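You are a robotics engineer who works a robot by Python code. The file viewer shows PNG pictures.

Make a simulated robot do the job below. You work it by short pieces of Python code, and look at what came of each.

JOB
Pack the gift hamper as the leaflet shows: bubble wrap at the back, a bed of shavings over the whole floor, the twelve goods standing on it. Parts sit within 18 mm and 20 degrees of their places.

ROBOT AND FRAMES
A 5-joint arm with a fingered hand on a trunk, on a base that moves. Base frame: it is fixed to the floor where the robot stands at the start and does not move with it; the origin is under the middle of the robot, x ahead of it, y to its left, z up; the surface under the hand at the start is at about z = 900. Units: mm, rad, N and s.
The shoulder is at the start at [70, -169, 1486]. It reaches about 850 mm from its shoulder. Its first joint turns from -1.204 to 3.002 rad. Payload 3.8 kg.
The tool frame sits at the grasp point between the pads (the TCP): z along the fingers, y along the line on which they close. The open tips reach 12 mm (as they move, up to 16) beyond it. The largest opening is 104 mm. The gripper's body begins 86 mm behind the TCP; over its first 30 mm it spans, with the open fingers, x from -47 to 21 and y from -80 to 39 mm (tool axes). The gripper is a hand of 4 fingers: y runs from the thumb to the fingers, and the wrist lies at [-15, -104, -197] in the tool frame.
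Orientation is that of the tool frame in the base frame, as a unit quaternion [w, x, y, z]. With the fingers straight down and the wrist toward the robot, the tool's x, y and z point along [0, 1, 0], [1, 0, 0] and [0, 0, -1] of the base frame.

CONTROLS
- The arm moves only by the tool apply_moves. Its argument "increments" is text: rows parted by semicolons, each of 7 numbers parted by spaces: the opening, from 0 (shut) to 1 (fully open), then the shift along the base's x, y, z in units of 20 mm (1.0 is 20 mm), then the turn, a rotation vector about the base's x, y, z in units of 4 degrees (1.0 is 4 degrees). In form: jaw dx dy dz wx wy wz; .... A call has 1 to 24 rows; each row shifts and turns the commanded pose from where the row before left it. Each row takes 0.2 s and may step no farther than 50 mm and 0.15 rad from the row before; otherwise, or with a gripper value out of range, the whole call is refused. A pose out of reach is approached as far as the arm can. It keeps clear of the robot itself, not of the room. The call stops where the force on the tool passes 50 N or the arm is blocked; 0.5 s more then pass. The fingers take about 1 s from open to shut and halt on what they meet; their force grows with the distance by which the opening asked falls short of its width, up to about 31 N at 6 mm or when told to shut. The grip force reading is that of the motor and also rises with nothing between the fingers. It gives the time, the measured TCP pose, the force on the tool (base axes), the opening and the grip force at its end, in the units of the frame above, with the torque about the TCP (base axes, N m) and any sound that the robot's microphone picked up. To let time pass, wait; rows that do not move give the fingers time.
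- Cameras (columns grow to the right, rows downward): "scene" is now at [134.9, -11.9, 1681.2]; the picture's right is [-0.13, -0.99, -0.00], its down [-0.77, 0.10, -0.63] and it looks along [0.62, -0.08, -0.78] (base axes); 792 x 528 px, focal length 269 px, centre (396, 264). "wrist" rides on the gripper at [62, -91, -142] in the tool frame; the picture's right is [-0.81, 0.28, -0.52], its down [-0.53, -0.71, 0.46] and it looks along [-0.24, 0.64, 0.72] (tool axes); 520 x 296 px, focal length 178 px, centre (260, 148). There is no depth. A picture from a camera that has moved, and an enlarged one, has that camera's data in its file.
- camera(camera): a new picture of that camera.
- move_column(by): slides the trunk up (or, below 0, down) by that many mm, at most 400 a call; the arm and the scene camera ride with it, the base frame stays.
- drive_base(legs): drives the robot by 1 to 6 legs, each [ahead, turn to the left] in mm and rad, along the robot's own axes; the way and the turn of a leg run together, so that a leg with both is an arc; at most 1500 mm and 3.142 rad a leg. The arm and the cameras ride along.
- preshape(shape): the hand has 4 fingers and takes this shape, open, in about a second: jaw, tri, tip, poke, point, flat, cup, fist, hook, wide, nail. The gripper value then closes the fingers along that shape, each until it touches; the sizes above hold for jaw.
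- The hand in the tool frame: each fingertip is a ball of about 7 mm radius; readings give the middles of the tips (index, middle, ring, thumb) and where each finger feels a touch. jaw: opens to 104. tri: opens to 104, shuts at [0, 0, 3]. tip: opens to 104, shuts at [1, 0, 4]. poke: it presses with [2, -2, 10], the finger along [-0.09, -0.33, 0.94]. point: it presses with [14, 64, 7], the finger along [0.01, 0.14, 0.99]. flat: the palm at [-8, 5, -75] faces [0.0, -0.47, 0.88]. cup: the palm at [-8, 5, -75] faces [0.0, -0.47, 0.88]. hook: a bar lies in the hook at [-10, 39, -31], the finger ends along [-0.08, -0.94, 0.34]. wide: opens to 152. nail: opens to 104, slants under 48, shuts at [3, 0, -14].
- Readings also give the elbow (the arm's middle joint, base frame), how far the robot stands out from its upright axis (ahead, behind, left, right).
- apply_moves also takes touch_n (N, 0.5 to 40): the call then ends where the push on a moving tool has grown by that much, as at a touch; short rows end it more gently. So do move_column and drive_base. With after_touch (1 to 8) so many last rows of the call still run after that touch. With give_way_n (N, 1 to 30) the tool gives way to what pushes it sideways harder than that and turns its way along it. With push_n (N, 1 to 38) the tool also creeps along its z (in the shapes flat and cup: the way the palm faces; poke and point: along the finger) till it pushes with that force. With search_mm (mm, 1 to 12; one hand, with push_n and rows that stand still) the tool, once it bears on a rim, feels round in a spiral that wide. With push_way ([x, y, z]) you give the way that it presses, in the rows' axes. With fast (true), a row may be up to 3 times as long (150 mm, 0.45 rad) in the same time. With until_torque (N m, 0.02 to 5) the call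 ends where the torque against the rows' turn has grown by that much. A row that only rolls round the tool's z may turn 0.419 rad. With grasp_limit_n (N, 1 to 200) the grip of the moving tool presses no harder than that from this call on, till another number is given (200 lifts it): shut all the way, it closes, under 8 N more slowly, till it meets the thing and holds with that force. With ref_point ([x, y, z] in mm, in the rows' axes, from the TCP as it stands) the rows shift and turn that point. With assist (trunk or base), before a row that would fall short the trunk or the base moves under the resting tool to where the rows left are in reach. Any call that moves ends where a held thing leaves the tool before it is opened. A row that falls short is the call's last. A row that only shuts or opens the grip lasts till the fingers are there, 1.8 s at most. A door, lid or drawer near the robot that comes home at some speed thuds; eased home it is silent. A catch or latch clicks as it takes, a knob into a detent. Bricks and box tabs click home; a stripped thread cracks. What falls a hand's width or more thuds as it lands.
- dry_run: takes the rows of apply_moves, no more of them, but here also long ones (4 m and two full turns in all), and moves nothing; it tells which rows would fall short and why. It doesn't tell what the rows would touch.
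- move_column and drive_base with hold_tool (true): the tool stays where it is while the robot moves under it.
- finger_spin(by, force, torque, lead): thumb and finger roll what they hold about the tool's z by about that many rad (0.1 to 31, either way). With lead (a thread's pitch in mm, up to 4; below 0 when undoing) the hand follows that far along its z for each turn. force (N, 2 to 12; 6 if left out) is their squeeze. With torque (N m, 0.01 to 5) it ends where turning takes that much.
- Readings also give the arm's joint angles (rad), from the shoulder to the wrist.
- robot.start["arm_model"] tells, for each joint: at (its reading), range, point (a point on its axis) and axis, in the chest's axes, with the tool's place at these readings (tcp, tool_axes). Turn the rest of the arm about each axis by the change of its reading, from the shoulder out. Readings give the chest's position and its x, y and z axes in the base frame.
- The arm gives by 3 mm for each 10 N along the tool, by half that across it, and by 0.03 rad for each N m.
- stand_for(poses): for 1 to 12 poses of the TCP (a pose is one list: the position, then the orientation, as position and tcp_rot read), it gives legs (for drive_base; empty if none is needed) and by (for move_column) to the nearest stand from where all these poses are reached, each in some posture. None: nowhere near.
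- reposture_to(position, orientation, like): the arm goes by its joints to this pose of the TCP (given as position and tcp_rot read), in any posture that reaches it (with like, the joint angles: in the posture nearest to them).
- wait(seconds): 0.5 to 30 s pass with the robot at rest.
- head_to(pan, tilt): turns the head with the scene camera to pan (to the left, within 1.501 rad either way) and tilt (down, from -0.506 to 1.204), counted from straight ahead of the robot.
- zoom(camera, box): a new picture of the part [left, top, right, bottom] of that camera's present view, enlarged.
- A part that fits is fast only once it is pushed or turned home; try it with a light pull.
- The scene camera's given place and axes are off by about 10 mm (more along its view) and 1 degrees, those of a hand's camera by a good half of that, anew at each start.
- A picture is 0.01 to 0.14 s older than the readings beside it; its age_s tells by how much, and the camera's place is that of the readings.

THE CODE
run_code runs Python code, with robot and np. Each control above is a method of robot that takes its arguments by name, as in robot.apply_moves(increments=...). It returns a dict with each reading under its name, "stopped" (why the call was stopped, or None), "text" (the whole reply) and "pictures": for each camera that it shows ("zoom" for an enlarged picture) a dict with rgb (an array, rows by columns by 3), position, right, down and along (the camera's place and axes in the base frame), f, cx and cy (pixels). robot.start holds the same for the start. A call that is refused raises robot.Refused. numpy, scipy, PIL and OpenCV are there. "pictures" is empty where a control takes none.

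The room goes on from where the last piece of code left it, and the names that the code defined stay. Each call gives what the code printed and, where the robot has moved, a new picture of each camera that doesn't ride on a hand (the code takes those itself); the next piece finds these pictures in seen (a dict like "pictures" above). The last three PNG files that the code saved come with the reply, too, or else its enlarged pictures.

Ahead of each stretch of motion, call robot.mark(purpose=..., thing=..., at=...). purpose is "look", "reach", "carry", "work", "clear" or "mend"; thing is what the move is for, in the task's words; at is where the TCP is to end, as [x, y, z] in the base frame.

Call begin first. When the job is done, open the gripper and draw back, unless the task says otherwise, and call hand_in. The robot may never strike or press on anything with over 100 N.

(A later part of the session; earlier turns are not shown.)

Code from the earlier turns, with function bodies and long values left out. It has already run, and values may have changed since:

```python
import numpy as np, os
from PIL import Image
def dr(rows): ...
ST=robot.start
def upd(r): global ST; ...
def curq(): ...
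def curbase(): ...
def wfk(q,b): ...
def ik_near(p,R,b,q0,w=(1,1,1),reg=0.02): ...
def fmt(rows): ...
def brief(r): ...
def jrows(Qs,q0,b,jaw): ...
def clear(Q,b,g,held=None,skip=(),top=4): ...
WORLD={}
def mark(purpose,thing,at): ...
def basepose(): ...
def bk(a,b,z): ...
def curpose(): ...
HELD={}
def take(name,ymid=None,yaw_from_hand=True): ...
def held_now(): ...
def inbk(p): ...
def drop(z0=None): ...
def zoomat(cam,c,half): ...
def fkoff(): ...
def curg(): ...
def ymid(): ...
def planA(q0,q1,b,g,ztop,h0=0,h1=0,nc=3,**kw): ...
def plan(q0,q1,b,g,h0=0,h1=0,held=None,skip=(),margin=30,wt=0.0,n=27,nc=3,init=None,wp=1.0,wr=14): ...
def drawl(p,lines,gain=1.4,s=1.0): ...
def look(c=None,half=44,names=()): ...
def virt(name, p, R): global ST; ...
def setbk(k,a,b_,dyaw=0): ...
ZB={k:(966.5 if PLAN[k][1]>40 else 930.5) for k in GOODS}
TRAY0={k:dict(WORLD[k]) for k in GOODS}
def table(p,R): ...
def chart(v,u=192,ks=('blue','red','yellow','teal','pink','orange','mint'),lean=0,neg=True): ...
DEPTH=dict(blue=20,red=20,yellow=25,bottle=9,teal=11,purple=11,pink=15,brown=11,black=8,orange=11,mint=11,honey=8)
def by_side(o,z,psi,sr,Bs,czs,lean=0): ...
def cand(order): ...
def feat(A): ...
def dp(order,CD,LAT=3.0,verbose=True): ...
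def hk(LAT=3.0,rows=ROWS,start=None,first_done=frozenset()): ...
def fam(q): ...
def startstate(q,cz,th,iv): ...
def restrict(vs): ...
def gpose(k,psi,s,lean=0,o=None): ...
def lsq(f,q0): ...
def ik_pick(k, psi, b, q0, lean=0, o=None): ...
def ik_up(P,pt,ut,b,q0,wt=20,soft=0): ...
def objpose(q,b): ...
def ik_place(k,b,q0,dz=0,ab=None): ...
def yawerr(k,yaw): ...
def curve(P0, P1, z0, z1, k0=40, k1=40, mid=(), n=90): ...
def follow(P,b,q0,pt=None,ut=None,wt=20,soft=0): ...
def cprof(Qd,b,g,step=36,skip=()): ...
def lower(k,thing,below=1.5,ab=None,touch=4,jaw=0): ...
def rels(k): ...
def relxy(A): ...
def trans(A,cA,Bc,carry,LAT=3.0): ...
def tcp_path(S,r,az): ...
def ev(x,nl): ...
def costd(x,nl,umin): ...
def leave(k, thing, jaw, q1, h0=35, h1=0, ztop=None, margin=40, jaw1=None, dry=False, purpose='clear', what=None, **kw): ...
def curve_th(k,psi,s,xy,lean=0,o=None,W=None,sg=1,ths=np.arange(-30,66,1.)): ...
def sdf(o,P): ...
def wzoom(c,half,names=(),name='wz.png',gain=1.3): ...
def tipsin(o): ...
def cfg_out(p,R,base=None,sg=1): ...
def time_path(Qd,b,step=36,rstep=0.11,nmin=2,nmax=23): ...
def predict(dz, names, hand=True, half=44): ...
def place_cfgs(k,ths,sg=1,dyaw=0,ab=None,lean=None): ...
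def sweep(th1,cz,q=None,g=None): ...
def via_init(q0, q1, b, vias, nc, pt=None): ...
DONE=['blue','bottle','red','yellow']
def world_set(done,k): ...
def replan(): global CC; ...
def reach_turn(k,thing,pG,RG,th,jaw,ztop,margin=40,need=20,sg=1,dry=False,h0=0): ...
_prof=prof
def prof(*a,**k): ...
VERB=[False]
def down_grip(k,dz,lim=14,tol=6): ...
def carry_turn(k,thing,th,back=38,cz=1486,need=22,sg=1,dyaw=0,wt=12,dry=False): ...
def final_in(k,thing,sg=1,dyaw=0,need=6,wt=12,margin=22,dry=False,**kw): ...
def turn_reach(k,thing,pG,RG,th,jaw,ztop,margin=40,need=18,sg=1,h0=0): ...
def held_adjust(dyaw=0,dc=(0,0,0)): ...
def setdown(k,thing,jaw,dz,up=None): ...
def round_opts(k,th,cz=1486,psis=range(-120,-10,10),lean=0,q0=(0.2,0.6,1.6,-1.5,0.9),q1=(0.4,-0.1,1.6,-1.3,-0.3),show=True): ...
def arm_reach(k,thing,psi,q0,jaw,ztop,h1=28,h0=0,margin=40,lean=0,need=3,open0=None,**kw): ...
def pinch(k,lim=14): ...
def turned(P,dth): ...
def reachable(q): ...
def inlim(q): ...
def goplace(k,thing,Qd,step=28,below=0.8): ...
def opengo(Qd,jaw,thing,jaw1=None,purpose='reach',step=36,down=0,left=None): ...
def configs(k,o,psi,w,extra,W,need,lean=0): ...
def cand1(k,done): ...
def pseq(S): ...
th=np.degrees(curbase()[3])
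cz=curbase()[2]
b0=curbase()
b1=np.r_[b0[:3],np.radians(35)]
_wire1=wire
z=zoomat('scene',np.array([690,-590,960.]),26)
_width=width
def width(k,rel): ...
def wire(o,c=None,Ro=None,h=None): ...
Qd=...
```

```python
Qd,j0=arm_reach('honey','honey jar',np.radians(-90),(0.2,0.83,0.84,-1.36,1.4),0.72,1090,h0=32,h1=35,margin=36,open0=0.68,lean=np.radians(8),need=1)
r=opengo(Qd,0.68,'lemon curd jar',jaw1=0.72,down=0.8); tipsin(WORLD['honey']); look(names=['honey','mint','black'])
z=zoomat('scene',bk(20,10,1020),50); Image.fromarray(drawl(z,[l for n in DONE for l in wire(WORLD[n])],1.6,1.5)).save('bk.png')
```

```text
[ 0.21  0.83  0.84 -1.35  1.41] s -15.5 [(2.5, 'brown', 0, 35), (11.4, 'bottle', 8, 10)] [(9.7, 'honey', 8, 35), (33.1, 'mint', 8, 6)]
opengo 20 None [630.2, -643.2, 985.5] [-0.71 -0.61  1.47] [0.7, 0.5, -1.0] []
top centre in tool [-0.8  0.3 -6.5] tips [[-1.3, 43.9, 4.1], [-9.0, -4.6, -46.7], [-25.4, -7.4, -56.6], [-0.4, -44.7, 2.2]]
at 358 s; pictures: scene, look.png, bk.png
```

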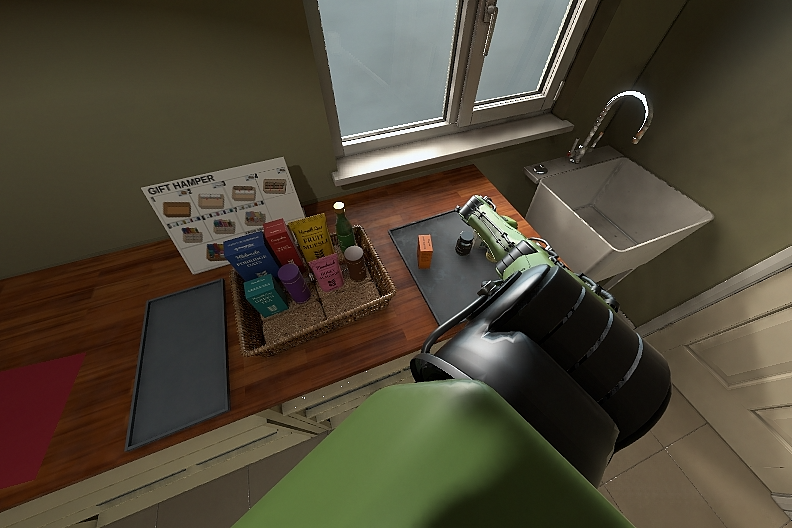

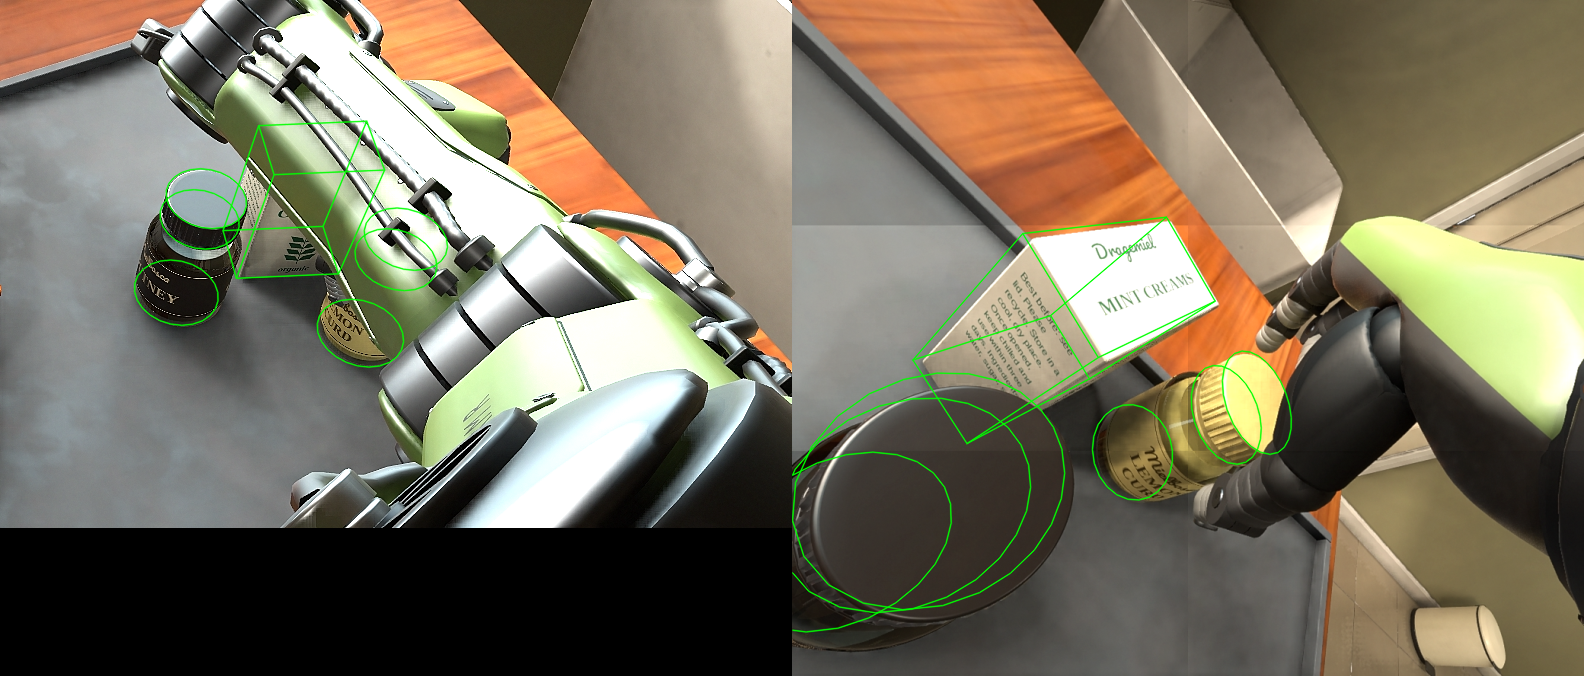

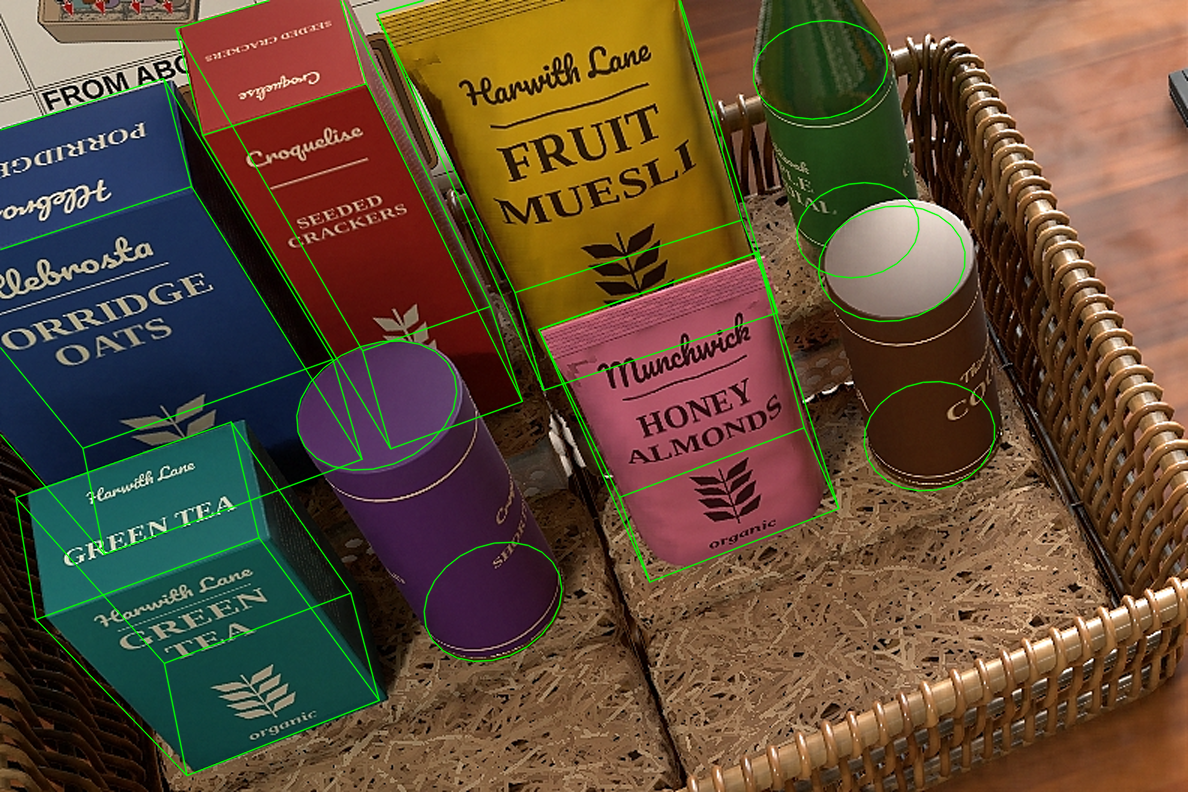

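```python
setbk('brown',140.3,-1.2)
pinch('honey',15)
b=curbase(); q0=curq(); c0=objpose(q0,b)[0]; E=bk(139.7,-80,ZB['honey']+14)
P=curve(c0,E,935,995,mid=[np.r_[c0[:2]+[-8,10],1010],np.r_[c0[:2]*0.6+E[:2]*0.4+[-35,0],1030],np.r_[E[:2]+[-22,-25],1060]],k0=35,k1=40); Qd=follow(P,b,q0); cprof(Qd,b,curg(),step=36)
```

```text
{'stopped': None, 'time_s': 360.1, 'position': [629.9, -643.3, 985.1], 'tcp_rot': [0.069, 0.988, -0.008, -0.134], 'force': [0.8, -1.3, -0.1], 'finger_gap': 38.5, 'finger_force': 9.6, 'joint angles': [0.201, 0.827, 0.0, 0.845, 0.0, -1.356, 1.41], 'robot x, y, heading': [188.3, -29.8, 0.22], 'chest position': [189.2, -31.9, 1482.5]}
   mean force : [-0.09, -0.16, 0.0]
   touch : [[0.6, 18.6, 2.8], None, None, [0.1, -27.4, 2.0]]
   joints allow a turn about the tool's z of : [0.0, 0.0]
[[0.0, 22.8, 4.8], [-7.7, -4.2, -53.2], [-24.9, -6.4, -60.2], [0.1, -32.5, 2.9]]
[[0.6, 18.6, 2.8], None, None, [0.1, -27.4, 2.0]] [0.8, -1.3, -0.1]
held honey bottom centre in tool [ 22.38 -15.51  76.03]
held at [ 607.08 -123.24] 904.4742833608943 yaw 4.1 tilt 0.0
[ 632. -639.  912.] yaw 0 tilt 0.0 [ 0.24  0.83  0.81 -1.4   1.43] [(4.1, 'counter', 60), (21.3, 'mint', 67)]
[ 632. -639.  929.] yaw -6 tilt 0.0 [ 0.31  0.84  0.78 -1.49  1.46] [(14.3, 'counter', 61), (21.7, 'mint', 58)]
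[ 631. -638.  947.] yaw -12 tilt 0.0 [ 0.36  0.85  0.75 -1.58  1.49] [(21.6, 'mint', 58), (31.5, 'counter', 61)]
[ 631. -630.  963.] yaw -18 tilt 0.0 [ 0.41  0.86  0.74 -1.67  1.54] [(22.9, 'mint', 58), (49.2, 'counter', 63)]
[ 630. -618.  974.] yaw -25 tilt 0.0 [ 0.45  0.85  0.74 -1.77  1.6 ] [(27.2, 'mint', 58), (44.4, 'black', 60)]
[ 631. -603.  983.] yaw -31 tilt 0.0 [ 0.49  0.84  0.73 -1.86  1.66] [(33.2, 'mint', 58), (37.2, 'black', 60)]
[ 631. -589.  989.] yaw -37 tilt 0.0 [ 0.54  0.83  0.7  -1.93  1.73] [(32.0, 'black', 60), (39.7, 'mint', 58)]
[ 632. -579.  993.] yaw -43 tilt 0.3 [ 0.6   0.82  0.63 -1.96  1.8 ] [(29.6, 'black', 60), (45.4, 'mint', 58)]
[ 632. -574.  995.] yaw -49 tilt 0.8 [ 0.68  0.82  0.52 -1.97  1.87] [(28.7, 'black', 60), (48.3, 'mint', 59)]
[ 633. -567.  997.] yaw -55 tilt 1.2 [ 0.75  0.82  0.42 -1.97  1.94] [(28.3, 'black', 60), (50.2, 'mint', 59)]
[ 633. -557. 1000.] yaw -61 tilt 1.3 [ 0.83  0.81  0.31 -1.97  2.02] [(28.4, 'black', 60), (53.3, 'mint', 59)]
[ 634. -544. 1003.] yaw -68 tilt 1.2 [ 0.91  0.81  0.21 -1.97  2.11] [(29.7, 'black', 60), (58.6, 'mint', 59)]
[ 636. -527. 1008.] yaw -73 tilt 0.9 [ 0.99  0.8   0.1  -1.97  2.19] [(33.7, 'black', 60), (67.3, 'mint', 59)]
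[ 638. -514. 1010.] yaw -69 tilt 5.2 [ 1.    0.8   0.09 -1.97  2.09] [(38.7, 'black', 59), (79.0, 'mint', 59)]
[ 640. -502. 1011.] yaw -64 tilt 9.7 [ 1.    0.8   0.09 -1.97  1.98] [(43.3, 'black', 59), (82.6, 'orange', 61)]
[ 643. -488. 1013.] yaw -60 tilt 14.1 [ 1.01  0.79  0.09 -1.97  1.88] [(50.1, 'black', 59), (71.5, 'orange', 61)]
[ 645. -473. 1016.] yaw -55 tilt 18.4 [ 1.01  0.78  0.09 -1.97  1.78] [(57.8, 'black', 58), (61.1, 'orange', 61)]
[ 647. -457. 1018.] yaw -49 tilt 22.7 [ 1.02  0.77  0.09 -1.97  1.69] [(50.6, 'orange', 60), (67.6, 'black', 58)]
[ 650. -440. 1020.] yaw -44 tilt 26.8 [ 1.02  0.75  0.09 -1.97  1.6 ] [(40.4, 'orange', 60), (80.5, 'black', 58)]
[ 653. -421. 1022.] yaw -38 tilt 30.9 [ 1.03  0.73  0.09 -1.97  1.51] [(32.5, 'orange', 59), (96.2, 'black', 58)]
[ 657. -400. 1025.] yaw -32 tilt 34.9 [ 1.04  0.7   0.09 -1.97  1.43] [(30.8, 'orange', 59), (108.4, 'counter', 67)]
[ 661. -376. 1027.] yaw -25 tilt 38.7 [ 1.05  0.67  0.09 -1.97  1.36] [(32.3, 'orange', 58), (109.3, 'counter', 67)]
[ 666. -350. 1029.] yaw -18 tilt 42.4 [ 1.06  0.63  0.09 -1.97  1.29] [(39.1, 'orange', 58), (88.4, 'basket', 61)]
[ 672. -319. 1031.] yaw -11 tilt 45.8 [ 1.07  0.58  0.09 -1.97  1.24] [(48.5, 'orange', 58), (61.9, 'basket', 60)]
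[ 680. -284. 1032.] yaw -5 tilt 48.3 [ 1.08  0.52  0.09 -1.97  1.21] [(35.7, 'basket', 59), (68.2, 'orange', 77)]
[ 688. -250. 1031.] yaw -2 tilt 49.4 [ 1.1   0.46  0.09 -1.97  1.22] [(14.5, 'basket', 67), (67.9, 'brown', 59)]
[ 697. -218. 1027.] yaw -2 tilt 48.6 [ 1.11  0.4   0.09 -1.97  1.28] [(9.4, 'basket', 67), (42.9, 'brown', 59)]
[ 706. -189. 1017.] yaw -7 tilt 45.1 [ 1.11  0.34  0.09 -1.97  1.41] [(8.5, 'basket', 66), (25.1, 'bottle', 56)]
[ 710. -179. 1005.] yaw -13 tilt 40.9 [ 1.1   0.31  0.09 -1.97  1.55] [(16.8, 'bottle', 56), (23.0, 'brown', 59)]
[ 712. -176.  992.] yaw -20 tilt 36.8 [ 1.09  0.3   0.09 -1.97  1.67] [(14.8, 'bottle', 56), (16.8, 'brown', 33)]
[ 712. -176.  980.] yaw -26 tilt 32.6 [ 1.08  0.28  0.09 -1.97  1.79] [(5.7, 'bottle', 54), (10.1, 'brown', 35)]
[ 712. -176.  969.] yaw -32 tilt 28.2 [ 1.07  0.27  0.09 -1.97  1.91] [(-2.7, 'bottle', 54), (4.2, 'brown', 36)]
[ 712. -176.  959.] yaw -37 tilt 23.8 [ 1.06  0.25  0.09 -1.97  2.03] [(-9.8, 'bottle', 54), (1.3, 'brown', 36)]
[ 712. -176.  950.] yaw -42 tilt 19.3 [ 1.05  0.23  0.09 -1.97  2.16] [(-16.5, 'bottle', 91), (-0.6, 'brown', 38)]
[ 712. -176.  943.] yaw -47 tilt 14.6 [ 1.04  0.21  0.09 -1.97  2.28] [(-21.6, 'bottle', 91), (-1.9, 'brown', 39)]
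[ 712. -176.  940.] yaw -49 tilt 12.5 [ 1.04  0.2   0.09 -1.97  2.34] [(-23.3, 'bottle', 91), (-2.7, 'brown', 41)]
at 360 s; pictures: scene, look.png
```

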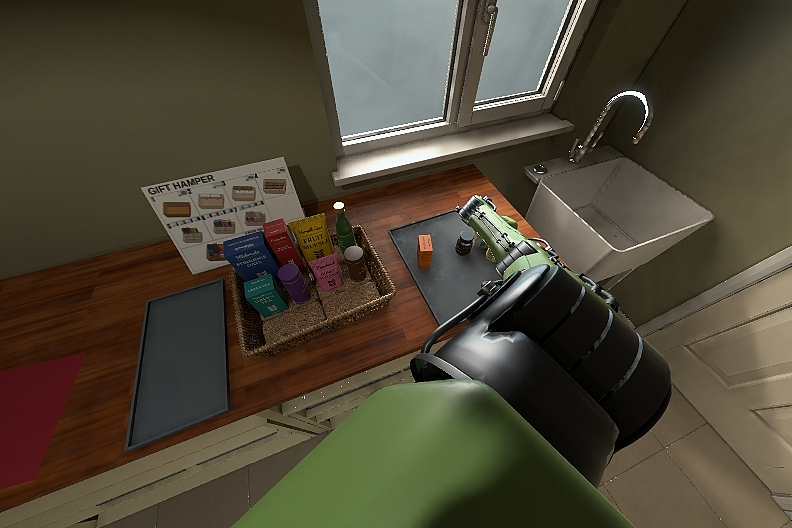

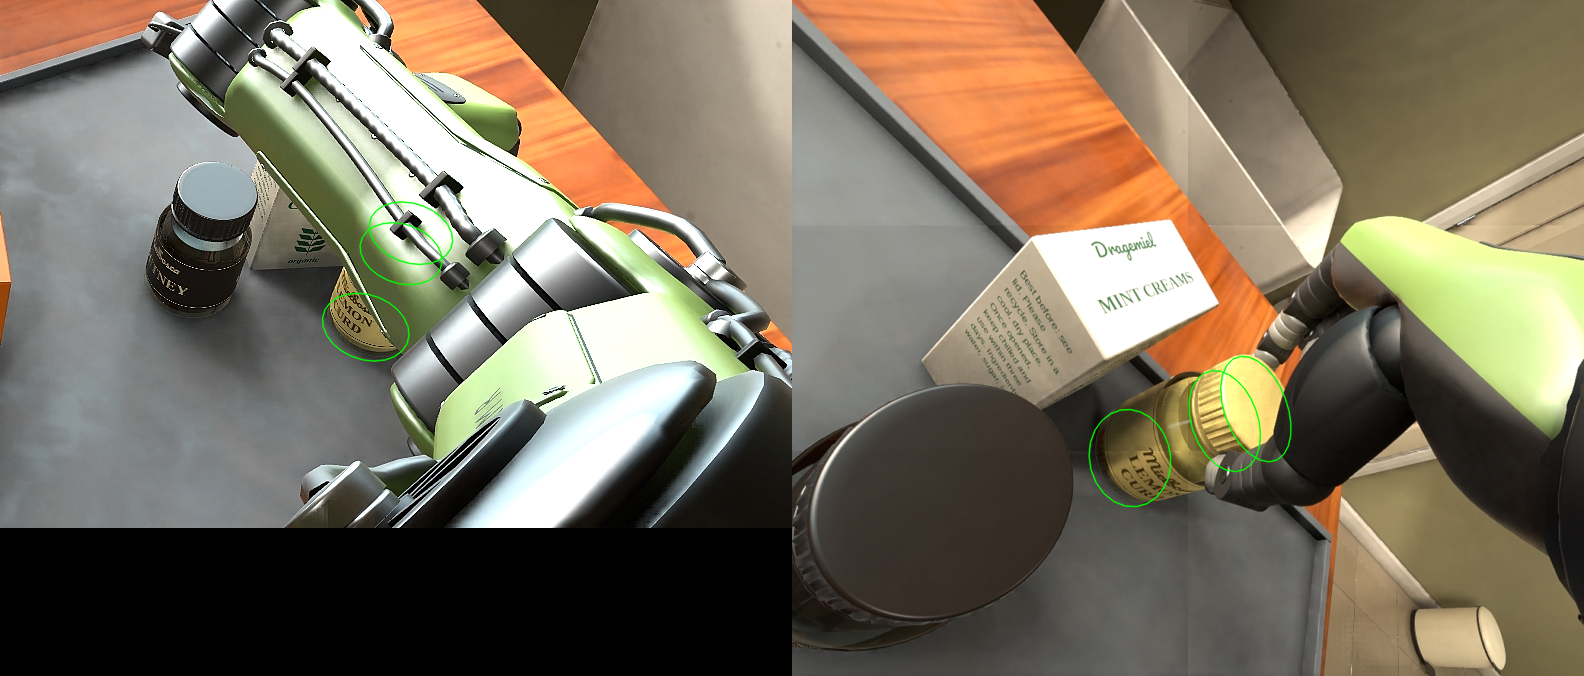

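```python
held_adjust(0,(0,-1.5,0))
def carry_plan(k,q1guess,ab,vias,zin,h0=14,margin=28,wt=8,nc=3):
    b=curbase(); q0=curq(); qe=ik_up(bk(*ab,ZB[k]+14),HELD['ct'],HELD['Ro'][:,2],b,np.array(q1guess))
    tail=follow(np.linspace(bk(*ab,ZB[k]+14),bk(*ab,zin),7),b,qe)[::-1]
    Q=plan(q0,tail[0],b,curg(),h0=h0,h1=6,held=HELD['S'],margin=margin,wt=wt,nc=nc,n=31,wr=9,init=via_init(q0,tail[0],b,vias,nc))
    return np.concatenate([Q,tail[1:]])
Qd=carry_plan('honey',(-0.12,0.23,1.94,-1.02,-0.05),(139.7,-80),[c0+[-10,20,90],np.array([630,-450,1020.]),bk(230,-100,1070),bk(139.7,-80,1050)],990); cprof(Qd,b,curg(),step=36)
```

```text
[ 630. -638.  923.] yaw 4 tilt 2.0 [ 0.17  0.85  0.94 -1.45  1.41] [(6.5, 'counter', 60), (21.0, 'mint', 77)]
[ 630. -615.  930.] yaw 7 tilt 3.1 [ 0.09  0.84  1.11 -1.53  1.42] [(21.6, 'counter', 60), (25.0, 'mint', 67)]
[ 631. -589.  937.] yaw 12 tilt 3.6 [ 0.01  0.84  1.28 -1.59  1.42] [(28.6, 'counter', 59), (31.8, 'black', 58)]
[ 632. -560.  945.] yaw 18 tilt 3.5 [-0.06  0.85  1.45 -1.62  1.41] [(27.3, 'black', 58), (35.8, 'counter', 59)]
[ 634. -533.  953.] yaw 24 tilt 3.0 [-0.12  0.85  1.58 -1.64  1.38] [(27.5, 'black', 67), (44.0, 'counter', 59)]
[ 637. -507.  961.] yaw 31 tilt 2.3 [-0.17  0.86  1.7  -1.64  1.35] [(33.7, 'black', 67), (52.2, 'counter', 59)]
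[ 641. -482.  969.] yaw 37 tilt 1.6 [-0.2   0.86  1.79 -1.63  1.3 ] [(45.0, 'black', 66), (60.3, 'counter', 59)]
[ 645. -458.  977.] yaw 43 tilt 0.9 [-0.22  0.86  1.88 -1.61  1.25] [(47.1, 'orange', 58), (61.7, 'black', 66)]
[ 649. -434.  985.] yaw 49 tilt 0.4 [-0.24  0.85  1.95 -1.59  1.19] [(33.1, 'orange', 67), (76.6, 'counter', 58)]
[ 654. -410.  993.] yaw 56 tilt 0.7 [-0.24  0.84  2.02 -1.57  1.12] [(27.6, 'orange', 66), (84.7, 'counter', 66)]
[ 659. -386. 1002.] yaw 62 tilt 1.0 [-0.24  0.82  2.07 -1.55  1.04] [(27.0, 'orange', 66), (92.8, 'counter', 65)]
[ 664. -361. 1010.] yaw 68 tilt 1.2 [-0.23  0.79  2.12 -1.53  0.94] [(33.2, 'orange', 66), (82.6, 'basket', 59)]
[ 669. -337. 1018.] yaw 74 tilt 1.2 [-0.21  0.75  2.17 -1.51  0.83] [(41.0, 'orange', 65), (60.4, 'basket', 58)]
[ 675. -311. 1026.] yaw 81 tilt 1.0 [-0.18  0.7   2.2  -1.5   0.7 ] [(40.9, 'basket', 58), (52.8, 'orange', 65)]
[ 680. -284. 1031.] yaw 87 tilt 0.9 [-0.14  0.62  2.23 -1.48  0.56] [(32.1, 'basket', 58), (71.3, 'orange', 64)]
[ 686. -255. 1034.] yaw -87 tilt 0.7 [-0.11  0.53  2.24 -1.47  0.41] [(32.1, 'basket', 67), (71.9, 'brown', 67)]
[ 692. -225. 1033.] yaw -81 tilt 0.6 [-0.07  0.43  2.23 -1.44  0.25] [(32.7, 'basket', 64), (50.2, 'brown', 66)]
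[ 700. -196. 1024.] yaw -74 tilt 0.3 [-0.05  0.33  2.2  -1.38  0.09] [(26.5, 'basket', 63), (34.9, 'brown', 65)]
[ 708. -176.  997.] yaw -70 tilt 0.1 [-0.06  0.26  2.12 -1.26 -0.01] [(25.1, 'basket', 63), (25.3, 'brown', 65)]
[ 708. -176.  961.] yaw -69 tilt 0.0 [-0.09  0.25  2.02 -1.13 -0.03] [(20.1, 'brown', 10), (22.8, 'basket', 60)]
[ 708. -176.  945.] yaw -68 tilt 0.0 [-0.11  0.24  1.97 -1.07 -0.04] [(13.5, 'C2', 60), (14.5, 'brown', 15)]
at 360 s; pictures: none, as the robot has not moved
```

```python
r=goplace('honey','lemon curd jar',Qd,step=36,below=1.2); look(held_now()[0]+[0,0,50],44,names=['brown','C2'])
```

```text
goplace 24 None F [0.7, 0.5, -0.4] None at [140.33 -80.42] 929.9 tilt 0.0 [[1.1, 18.0, 3.0], None, None, [1.1, -27.0, 2.8]] []
held at [140.33 -80.42] 929.8745069561521 yaw 112.63638377333038 tilt 0.03760229700249616
at 365 s; pictures: scene, look.png
```

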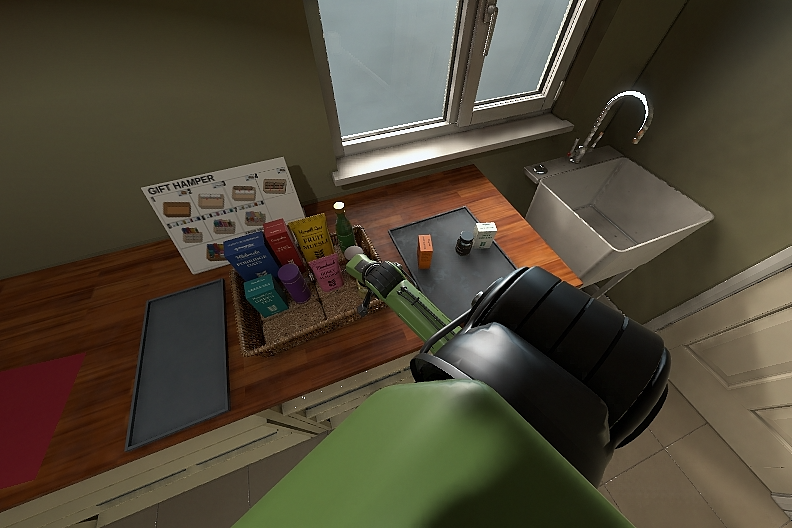

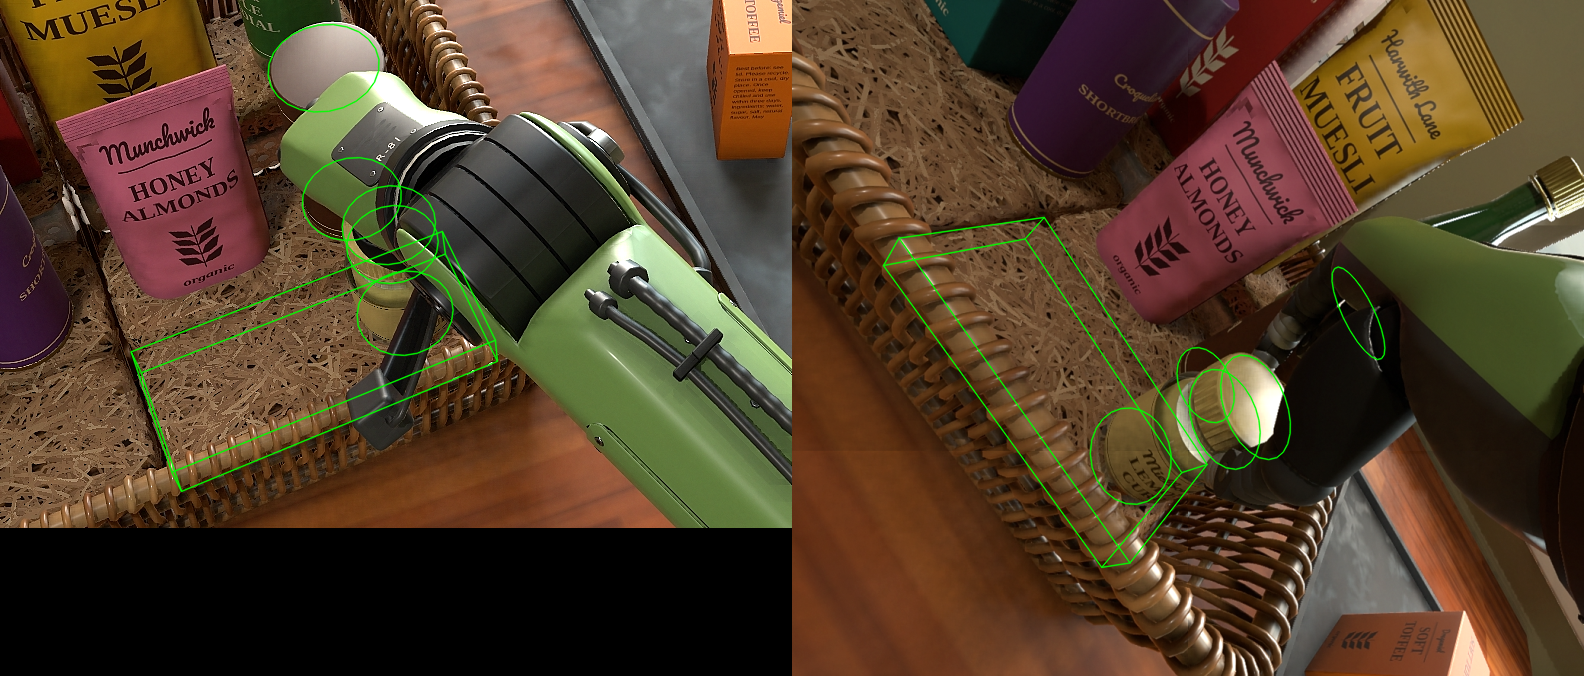

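```python
drop(931); DONE.append('honey')
WORLD['black'].update(x=710.2,y=-566.3); DEPTH['black']=8
Qd,j0=arm_reach('black','black jar',np.radians(-45),(0.0,0.8,1.22,-1.03,1.0),0.68,1080,h0=30,h1=33,margin=34,open0=0.63,lean=np.radians(8),need=-2)
VERB[0]=True; prof(Qd,curbase(),66); VERB[0]=False; print(clear(Qd[:12],curbase(),66,skip=('honey',)))
```

```text
set honey [140.33 -80.42] 929.8745069561521 112.63638377333037 tilt 0.03760229700249616
[-0.01  0.81  1.22 -1.02  1.02] s -15.7 [(0.8, 'honey', 4, 33), (6.5, 'brown', 10, 10)] [(8.0, 'black', 4, 33), (17.4, 'mint', 5, 10)]
[ 712. -176. 1034.] [-0. -0. 63.] elb 1152 0.8 honey 33
[ 710. -185. 1067.] [-0. -1. 61.] elb 1156 4.8 brown 10
[ 707. -215. 1082.] [ 0. -1. 55.] elb 1167 18.5 brown 10
[ 707. -250. 1085.] [ 0. -1. 49.] elb 1182 37.1 brown 10
[ 709. -286. 1082.] [-0. -1. 44.] elb 1198 60.7 brown 10
[ 711. -321. 1078.] [-1. -0. 39.] elb 1213 74.9 basket 33
[ 713. -355. 1072.] [-2.  0. 34.] elb 1227 70.4 orange 10
[ 714. -390. 1065.] [-3.  1. 29.] elb 1240 57.1 orange 10
[ 715. -425. 1057.] [-3.  1. 25.] elb 1251 46.5 orange 33
[ 714. -459. 1049.] [-4.  1. 20.] elb 1258 43.0 orange 33
[ 713. -493. 1041.] [-4.  0. 15.] elb 1263 47.5 orange 33
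[ 712. -526. 1032.] [-4.  0.  8.] elb 1264 40.1 black 10
[ 711. -555. 1024.] [-3. -0.  2.] elb 1263 24.3 black 33
[ 710. -566.  999.] [-1. -0. -0.] elb 1254 5.7 black 33
[ 710. -566.  983.] [-0.  0. -0.] elb 1248 5.7 black 33
[(6.3, 'brown', 10, 10), (12.9, 'basket', 0, 34), (33.2, 'pink', 0, 6), (63.8, 'C2', 0, 33)]
at 365 s; pictures: none, as the robot has not moved
```

```python
def leave_reach(k,thing,psi,qguess,jaw0,jaw1,shift,ztop,lean=0,h0=30,h1=33,margin=34,need=3,skip=(),dry=False):
    b=curbase(); q=curq(); p,R,_,_=wfk(q,b); qs=ik_near(p+np.array(shift,float),R,b,q); qg,s,e=ik_pick(k,psi,b,np.array(qguess),lean); assert e<0.05
    Qd=planA(qs,qg,b,104*jaw0+2,ztop,h0=h0,h1=h1,margin=margin); print('s %.1f'%s,clear(Qd[:40],b,104*jaw0,top=3),clear(Qd[40:],b,104*jaw1,top=3))
    if dry: _prof(Qd,b,104*jaw0); return
    assert clear(Qd[:40],b,104*jaw0,top=1,skip=skip)[0][0]>need and clear(Qd[40:],b,104*jaw1,top=1)[0][0]>need
    Qs=time_path(Qd,b,36,nmax=22); n=len(Qs); jw=[jaw0,jaw0]+list(np.interp(np.arange(n),[n*0.3,n*0.65],[jaw0,jaw1]))
    rows=jrows(np.r_[[q,qs],Qs],q,b,jw); d=dr(rows); assert not d.get('would fall short'),d['text']
    mark('reach',thing,wfk(qg,b)[0]); r=upd(robot.apply_moves(increments=fmt(rows)))
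    print('leave_reach',n,r['stopped'],r['position'],np.array(r['position'])-wfk(qg,b)[0],r['force'],[(x,r[x]) for x in r if x=='touch' or 'sound' in x]); return r
ty=curpose()[1][:,1]*[1,1,0]
args=('black','black jar',np.radians(-45),(0.0,0.8,1.22,-1.03,1.0),0.58,0.7,-3.5*ty,1080)
leave_reach(*args,lean=np.radians(8),h1=36,dry=True)
```

```text
s -15.7 [(1.7, 'honey', 4, 33), (11.0, 'brown', 8, 10), (12.3, 'basket', 0, 34)] [(8.9, 'black', 56, 35), (17.1, 'mint', 53, 10), (35.4, 'orange', 17, 10)]
[ 709. -177. 1033.] [-0. -0. 63.] elb 1152 1.5 honey 33
[ 692. -193. 1052.] [ 1.  0. 60.] elb 1158 11.8 honey 33
[ 677. -223. 1056.] [ 2.  1. 54.] elb 1171 28.9 brown 10
[ 672. -257. 1056.] [ 2.  1. 48.] elb 1188 38.4 honey 10
[ 675. -292. 1053.] [ 2.  2. 43.] elb 1204 43.9 basket 33
[ 680. -327. 1051.] [ 1.  2. 39.] elb 1220 58.6 basket 33
[ 686. -361. 1048.] [-1.  2. 34.] elb 1235 41.5 orange 10
[ 691. -395. 1046.] [-2.  2. 29.] elb 1247 36.6 orange 10
[ 695. -430. 1042.] [-3.  1. 25.] elb 1258 34.2 orange 10
[ 698. -464. 1038.] [-3.  1. 20.] elb 1265 36.9 orange 10
[ 701. -499. 1034.] [-4.  0. 14.] elb 1268 46.9 black 10
[ 704. -530. 1029.] [-4. -0.  8.] elb 1267 35.0 black 10
[ 708. -557. 1024.] [-3. -0.  2.] elb 1264 22.8 black 33
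[ 710. -566.  999.] [-1. -0. -0.] elb 1254 2.9 black 33
[ 710. -566.  983.] [-0.  0. -0.] elb 1248 2.8 black 33
at 365 s; pictures: none, as the robot has not moved
```

View look.png

```text
The path look.png is not an absolute path, it should start with `/`. Maybe you meant /look.png?
```

```python
names=[n for n,v in globals().items() if callable(v) and getattr(v,'__module__',None) in ('__main__',None,'builtins') and hasattr(v,'__code__')]
import os; print(os.getcwd())
r=leave_reach(*args,lean=np.radians(8),h1=36,skip=('honey',))
predict(0,['black'])
look(names=['black'])
print(ST['fingertips'],ST.get('touch'))
```

```text
/workdir/runs/start0
s -15.7 [(1.7, 'honey', 4, 33), (11.0, 'brown', 8, 10), (12.3, 'basket', 0, 34)] [(8.9, 'black', 56, 35), (17.1, 'mint', 53, 10), (35.4, 'orange', 17, 10)]
leave_reach 15 None [706.4, -566.2, 982.8] [-3.59  0.3  -0.12] [-0.2, 0.5, 0.5] []
black tips (along d, along w, below top) [[25.6, -31.1, -7.0], [-6.2, 10.4, 39.2], [-21.0, 4.5, 50.8], [-34.5, 30.2, -16.7]] half 25.0 25.0
[[(5.6, 'black', 0, 9), (16.2, 'mint', 0, 10)], [(5.6, 'black', 0, 9), (16.2, 'mint', 0, 10)], [(5.6, 'black', 0, 9), (16.2, 'mint', 0, 10)]]
[[0.0, 42.6, 5.0], [-7.8, -2.5, -47.7], [-25.3, -7.2, -55.6], [0.4, -43.8, 2.8]] None
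at 370 s; pictures: scene, look.png
```

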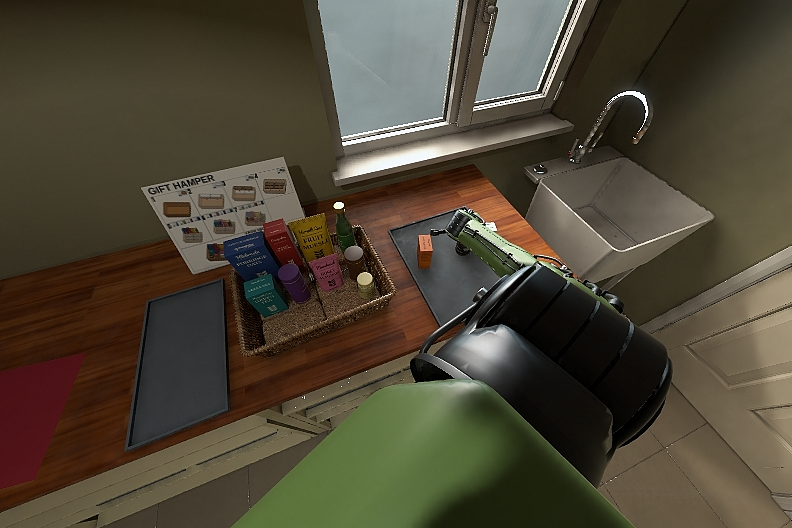

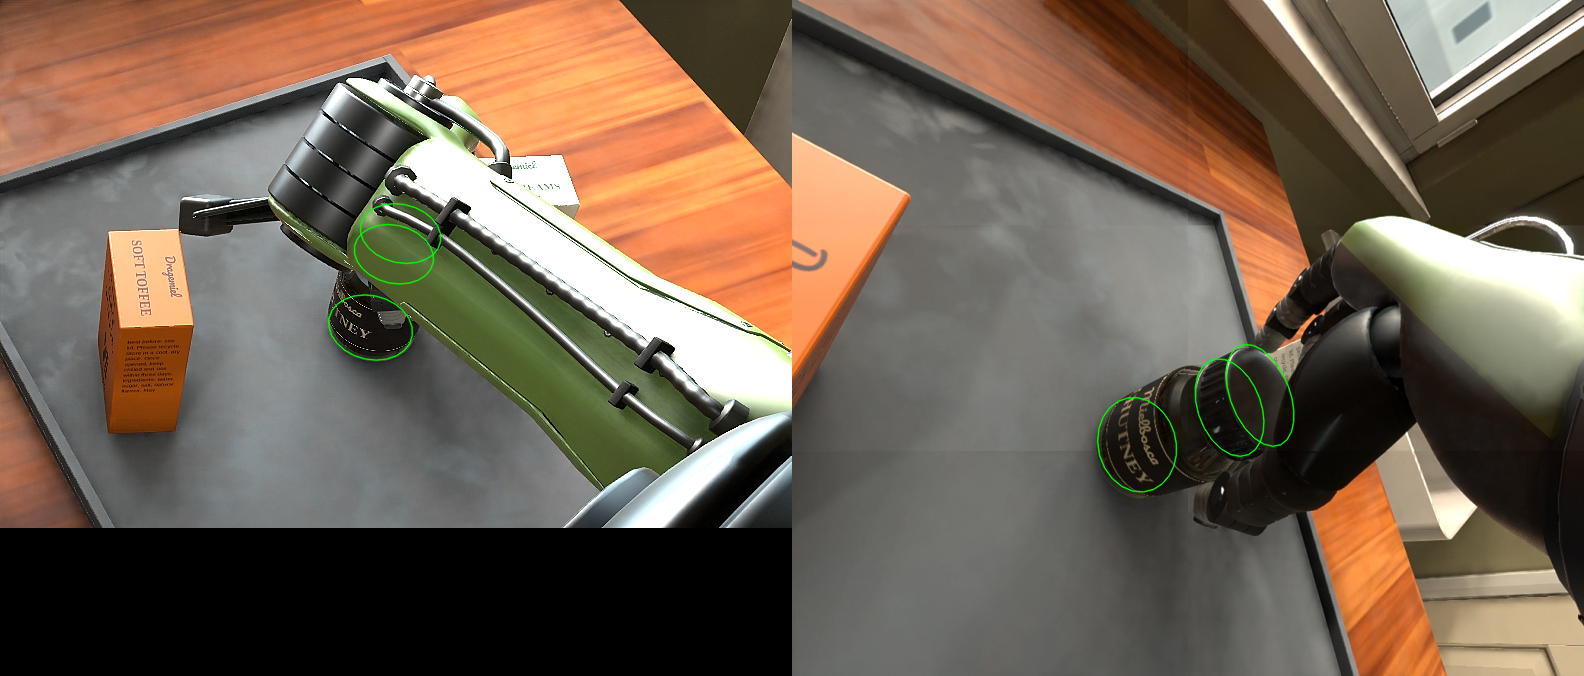

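```python
p,R=curpose(); o=WORLD['black']; c=R.T@(np.array([o['x'],o['y'],p[2]])-p); print('centre in tool',c.round(1),fkoff(),o)
t=p+np.array(ST['fingertips'])@R.T; print(t, (t[0]+t[3])/2)
print(curq(),curbase())
u=(t[0]-t[3]); u[2]=0; u/=np.linalg.norm(u); n=np.array([-u[1],u[0],0]); m=(t[0]+t[3])/2; d=np.array([o['x'],o['y'],m[2]])-m; print('along',d@u,'across',d@n)
```

```text
centre in tool [ 2.6  2.7 -0.4] [-1.18 -0.52  0.68] {'t': 'c', 'x': 710.2, 'y': -566.3, 'yaw': 0, 'r': 26, 'd': 50, 'w': 50, 'z0': np.float64(904.4742833608943), 'z1': np.float64(990.8388755564841), 'prof2': 1}
[[ 735.78 -597.44  983.8 ]
 [ 704.   -555.9  1030.03]
 [ 689.17 -561.81 1041.68]
 [ 675.67 -536.1   974.1 ]] [ 705.72 -566.77  978.95]
[-0.01  0.81  1.22 -1.02  1.02] [ 188.6   -31.2  1483.5     0.22]
along 2.80084160906311 across 3.523531847824599
at 370 s; pictures: none, as the robot has not moved
```

```python
mark('reach','black jar',np.array(ST['position'])+[3.8,0.3,0])
r=upd(robot.apply_moves(increments=fmt([[0.6,3.8/20,0.3/20,0,0,0,0],[0,0,0,0,0,0,0]]),grasp_limit_n=15)); brief(r); t=r.get('touch'); print(r['fingertips'],t,r['force'])
assert t and t[0] and t[3]
take('black',ymid()); look(held_now()[0]+[0,0,60])
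```

```text
{'stopped': None, 'time_s': 372.6, 'position': [710.9, -567.3, 981.9], 'tcp_rot': [0.114, 0.916, 0.37, -0.101], 'force': [0.9, 0.2, 1.0], 'finger_gap': 35.1, 'finger_force': 14.4, 'joint angles': [0.005, 0.805, 0.0, 1.21, 0.0, -1.019, 1.009], 'robot x, y, heading': [188.3, -29.8, 0.22], 'chest position': [189.1, -31.4, 1483.4]}
   touch : [[1.9, 16.1, 4.0], None, None, [-0.1, -28.1, -0.6]]
   joints allow a turn about the tool's z of : [0.0, 0.0]
[[0.9, 19.6, 3.5], [-8.0, -3.1, -53.0], [-25.6, -7.2, -60.7], [0.2, -31.9, 2.9]] [[1.9, 16.1, 4.0], None, None, [-0.1, -28.1, -0.6]] [0.9, 0.2, 1.0]
held black bottom centre in tool [ 20.86 -16.31  73.  ]
held at [525.87 -53.23] 904.4742833608943 yaw 4.1 tilt 0.0
at 373 s; pictures: scene, look.png
```

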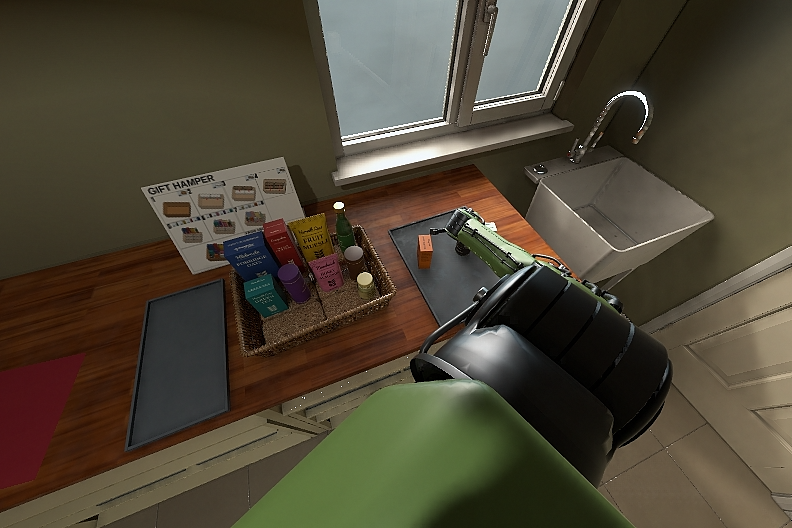

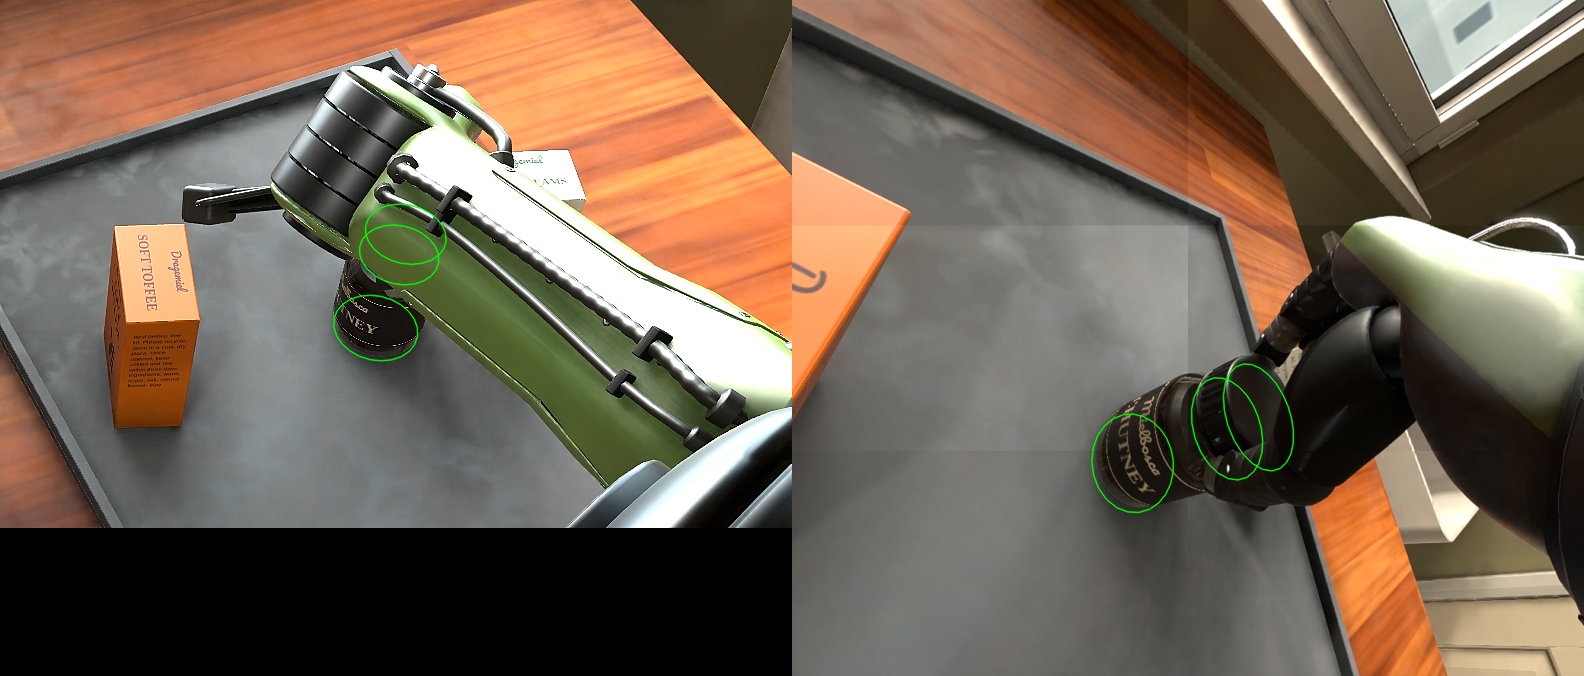

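```python
k='black'; b=curbase(); xy=b[:2].copy()
for th in (28,31,33,35,37,39,41):
    bt=np.r_[b[:3],np.radians(th)]
    q=ik_place(k,bt,np.array([0.01,0.08,1.82,-1.02,-0.21])); c,yaw,t=objpose(q,bt); R1=wfk(q,bt)[1]
    Qs=follow(np.linspace(c,c+[0,0,110],8),bt,q)
    print(th,q.round(2),inbk(c).round(1),round(c[2],1),'tilt %.1f psi %.0f'%(t,np.degrees(np.arctan2(R1[1,1],R1[0,1]))),[x[:2] for x in clear(Qs,bt,curg(),None,top=2)],[x[:2] for x in clear(Qs,bt,60,None,top=2)],Qs[-1].round(2))
print([ (n,o['z1']) for n,o in WORLD.items()])
```

```text
28 [ 0.09 -0.08  1.72 -0.99 -0.48] [-139.7  -78. ] 931.3 tilt 0.0 psi 50 [(10.3, 'teal'), (28.3, 'basket')] [(10.3, 'teal'), (18.0, 'basket')] [ 0.19 -0.09  2.   -1.37 -0.49]
31 [ 0.06 -0.01  1.75 -1.   -0.4 ] [-139.7  -78. ] 931.3 tilt 0.0 psi 49 [(10.1, 'teal'), (28.1, 'basket')] [(10.1, 'teal'), (18.2, 'basket')] [ 0.17 -0.02  2.03 -1.38 -0.4 ]
33 [ 0.05  0.03  1.77 -1.   -0.34] [-139.7  -78. ] 931.3 tilt 0.0 psi 49 [(10.0, 'teal'), (28.0, 'basket')] [(10.0, 'teal'), (18.4, 'basket')] [ 0.15  0.03  2.05 -1.38 -0.33]
35 [ 0.03  0.07  1.79 -1.   -0.28] [-139.7  -78. ] 931.3 tilt 0.0 psi 48 [(10.0, 'teal'), (27.8, 'basket')] [(10.0, 'teal'), (18.5, 'basket')] [ 0.14  0.08  2.07 -1.39 -0.26]
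37 [ 0.01  0.11  1.81 -1.   -0.22] [-139.7  -78. ] 931.3 tilt 0.0 psi 48 [(9.9, 'teal'), (27.7, 'basket')] [(9.9, 'teal'), (18.6, 'basket')] [ 0.12  0.14  2.09 -1.4  -0.19]
39 [-0.02  0.16  1.83 -1.   -0.16] [-139.7  -78. ] 931.3 tilt 0.0 psi 48 [(9.8, 'teal'), (27.7, 'basket')] [(9.8, 'teal'), (18.8, 'basket')] [ 0.1   0.19  2.11 -1.4  -0.12]
41 [-0.04  0.21  1.85 -1.01 -0.09] [-139.7  -78. ] 931.3 tilt 0.0 psi 47 [(9.8, 'teal'), (27.6, 'basket')] [(9.8, 'teal'), (18.9, 'basket')] [ 0.07  0.24  2.13 -1.41 -0.04]
[('counter', 902), ('wall', 2500), ('sill', 1030), ('leaflet', 1205), ('basket', 1000), ('orange', np.float64(1003.7621879139967)), ('mint', np.float64(998.6719056298252)), ('bw1', 944), ('bw2', 944), ('A1', 970), ('A2', 970), ('C1', 931.8), ('B1', 931.8), ('C2', 931.8), ('B2', 931.8), ('blue', np.float64(1138.7777609806465)), ('bottle', np.float64(1169.2405893302712)), ('red', np.float64(1159.180479329673)), ('yellow', np.float64(1160.8582954864448)), ('teal', np.float64(1056.089268422412)), ('pink', np.float64(1077.1712992638313)), ('purple', np.float64(1072.1108548991717)), ('brown', np.float64(1050.044663400724)), ('honey', np.float64(1018.4725736811278))]
at 373 s; pictures: none, as the robot has not moved
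```

```python
b=curbase(); bt=np.r_[b[:3],np.radians(35.2)]; ab=(-139.7,-80)
q1=ik_place(k,bt,np.array([0.03,0.07,1.79,-1.0,-0.28]),ab=ab); c1=objpose(q1,bt)[0]
FWt=np.array([np.cos(0.24),np.sin(0.24),0])
qm=ik_up(c1-22*FWt+[0,0,102],HELD['ct'],HELD['Ro'][:,2],bt,q1); print(qm,objpose(qm,b),objpose(qm,bt))
print('sweep',sweep(35.2,b[2],qm))
c0=objpose(curq(),b)[0]; cm=objpose(qm,b)[0]
Qa=plan(curq(),qm,b,curg(),h0=14,held=HELD['S'],margin=32,wt=8,nc=3,n=31,wr=9,init=via_init(curq(),qm,b,[c0+[-10,10,150],np.array([660,-400,1060]),np.array([690,-200,1065])],3))
cprof(Qa,b,curg())
```

```text
[ 0.06  0.07  2.13 -1.38 -0.29] (array([ 716.35, -110.11, 1033.3 ]), np.float64(1.2401143368246992), np.float64(0.0)) (array([ 706.34,   97.62, 1033.3 ]), np.float64(1.6327533433420278), np.float64(0.0))
sweep (22.8, 'honey', 0, 63, 13)
[ 709. -562.  928.] yaw 3 tilt 1.6 [-0.02  0.84  1.3  -1.1   1.04] [(9.1, 'counter', 61), (17.4, 'mint', 65)]
[ 712. -546.  957.] yaw 1 tilt 2.2 [-0.01  0.85  1.41 -1.26  1.06] [(21.7, 'mint', 65), (32.5, 'counter', 61)]
[ 714. -523.  984.] yaw -1 tilt 2.3 [ 0.01  0.85  1.52 -1.41  1.06] [(40.2, 'mint', 65), (61.0, 'counter', 61)]
[ 715. -498. 1008.] yaw -1 tilt 2.2 [ 0.03  0.85  1.63 -1.52  1.04] [(42.1, 'orange', 60), (63.5, 'mint', 65)]
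[ 716. -471. 1029.] yaw 2 tilt 2.1 [ 0.04  0.84  1.74 -1.61  1.01] [(30.8, 'orange', 60), (90.9, 'mint', 65)]
[ 717. -440. 1046.] yaw 6 tilt 1.9 [ 0.04  0.82  1.84 -1.65  0.95] [(31.0, 'orange', 60), (123.0, 'mint', 65)]
[ 716. -409. 1057.] yaw 12 tilt 1.5 [ 0.03  0.8   1.94 -1.67  0.88] [(43.7, 'orange', 60), (137.9, 'basket', 60)]
[ 715. -380. 1064.] yaw 19 tilt 1.2 [ 0.03  0.76  2.02 -1.67  0.8 ] [(54.2, 'orange', 59), (116.2, 'basket', 60)]
[ 713. -352. 1068.] yaw 25 tilt 0.8 [ 0.03  0.72  2.08 -1.66  0.72] [(61.2, 'orange', 66), (97.7, 'basket', 60)]
[ 711. -324. 1072.] yaw 31 tilt 0.5 [ 0.03  0.67  2.14 -1.65  0.63] [(67.7, 'orange', 65), (83.5, 'basket', 60)]
[ 709. -296. 1074.] yaw 37 tilt 0.1 [ 0.03  0.62  2.19 -1.64  0.53] [(75.5, 'basket', 59), (80.9, 'orange', 65)]
[ 707. -268. 1075.] yaw 43 tilt 0.2 [ 0.04  0.55  2.22 -1.62  0.42] [(69.5, 'brown', 58), (70.6, 'honey', 59)]
[ 705. -239. 1074.] yaw 49 tilt 0.4 [ 0.04  0.47  2.25 -1.6   0.3 ] [(53.7, 'brown', 58), (57.8, 'honey', 59)]
[ 704. -211. 1072.] yaw 55 tilt 0.6 [ 0.05  0.38  2.26 -1.58  0.17] [(41.4, 'brown', 67), (53.6, 'honey', 58)]
[ 705. -182. 1067.] yaw 61 tilt 0.6 [ 0.06  0.29  2.25 -1.54  0.04] [(34.5, 'brown', 66), (47.9, 'honey', 65)]
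[ 708. -153. 1057.] yaw 67 tilt 0.5 [ 0.06  0.2   2.22 -1.49 -0.1 ] [(31.1, 'brown', 66), (38.1, 'honey', 65)]
[ 713. -123. 1041.] yaw 73 tilt 0.2 [ 0.06  0.1   2.17 -1.42 -0.23] [(23.8, 'honey', 63), (33.9, 'brown', 66)]
[ 716. -110. 1033.] yaw 75 tilt 0.0 [ 0.06  0.07  2.13 -1.38 -0.29] [(22.1, 'honey', 63), (41.5, 'pink', 66)]
at 373 s; pictures: none, as the robot has not moved
```

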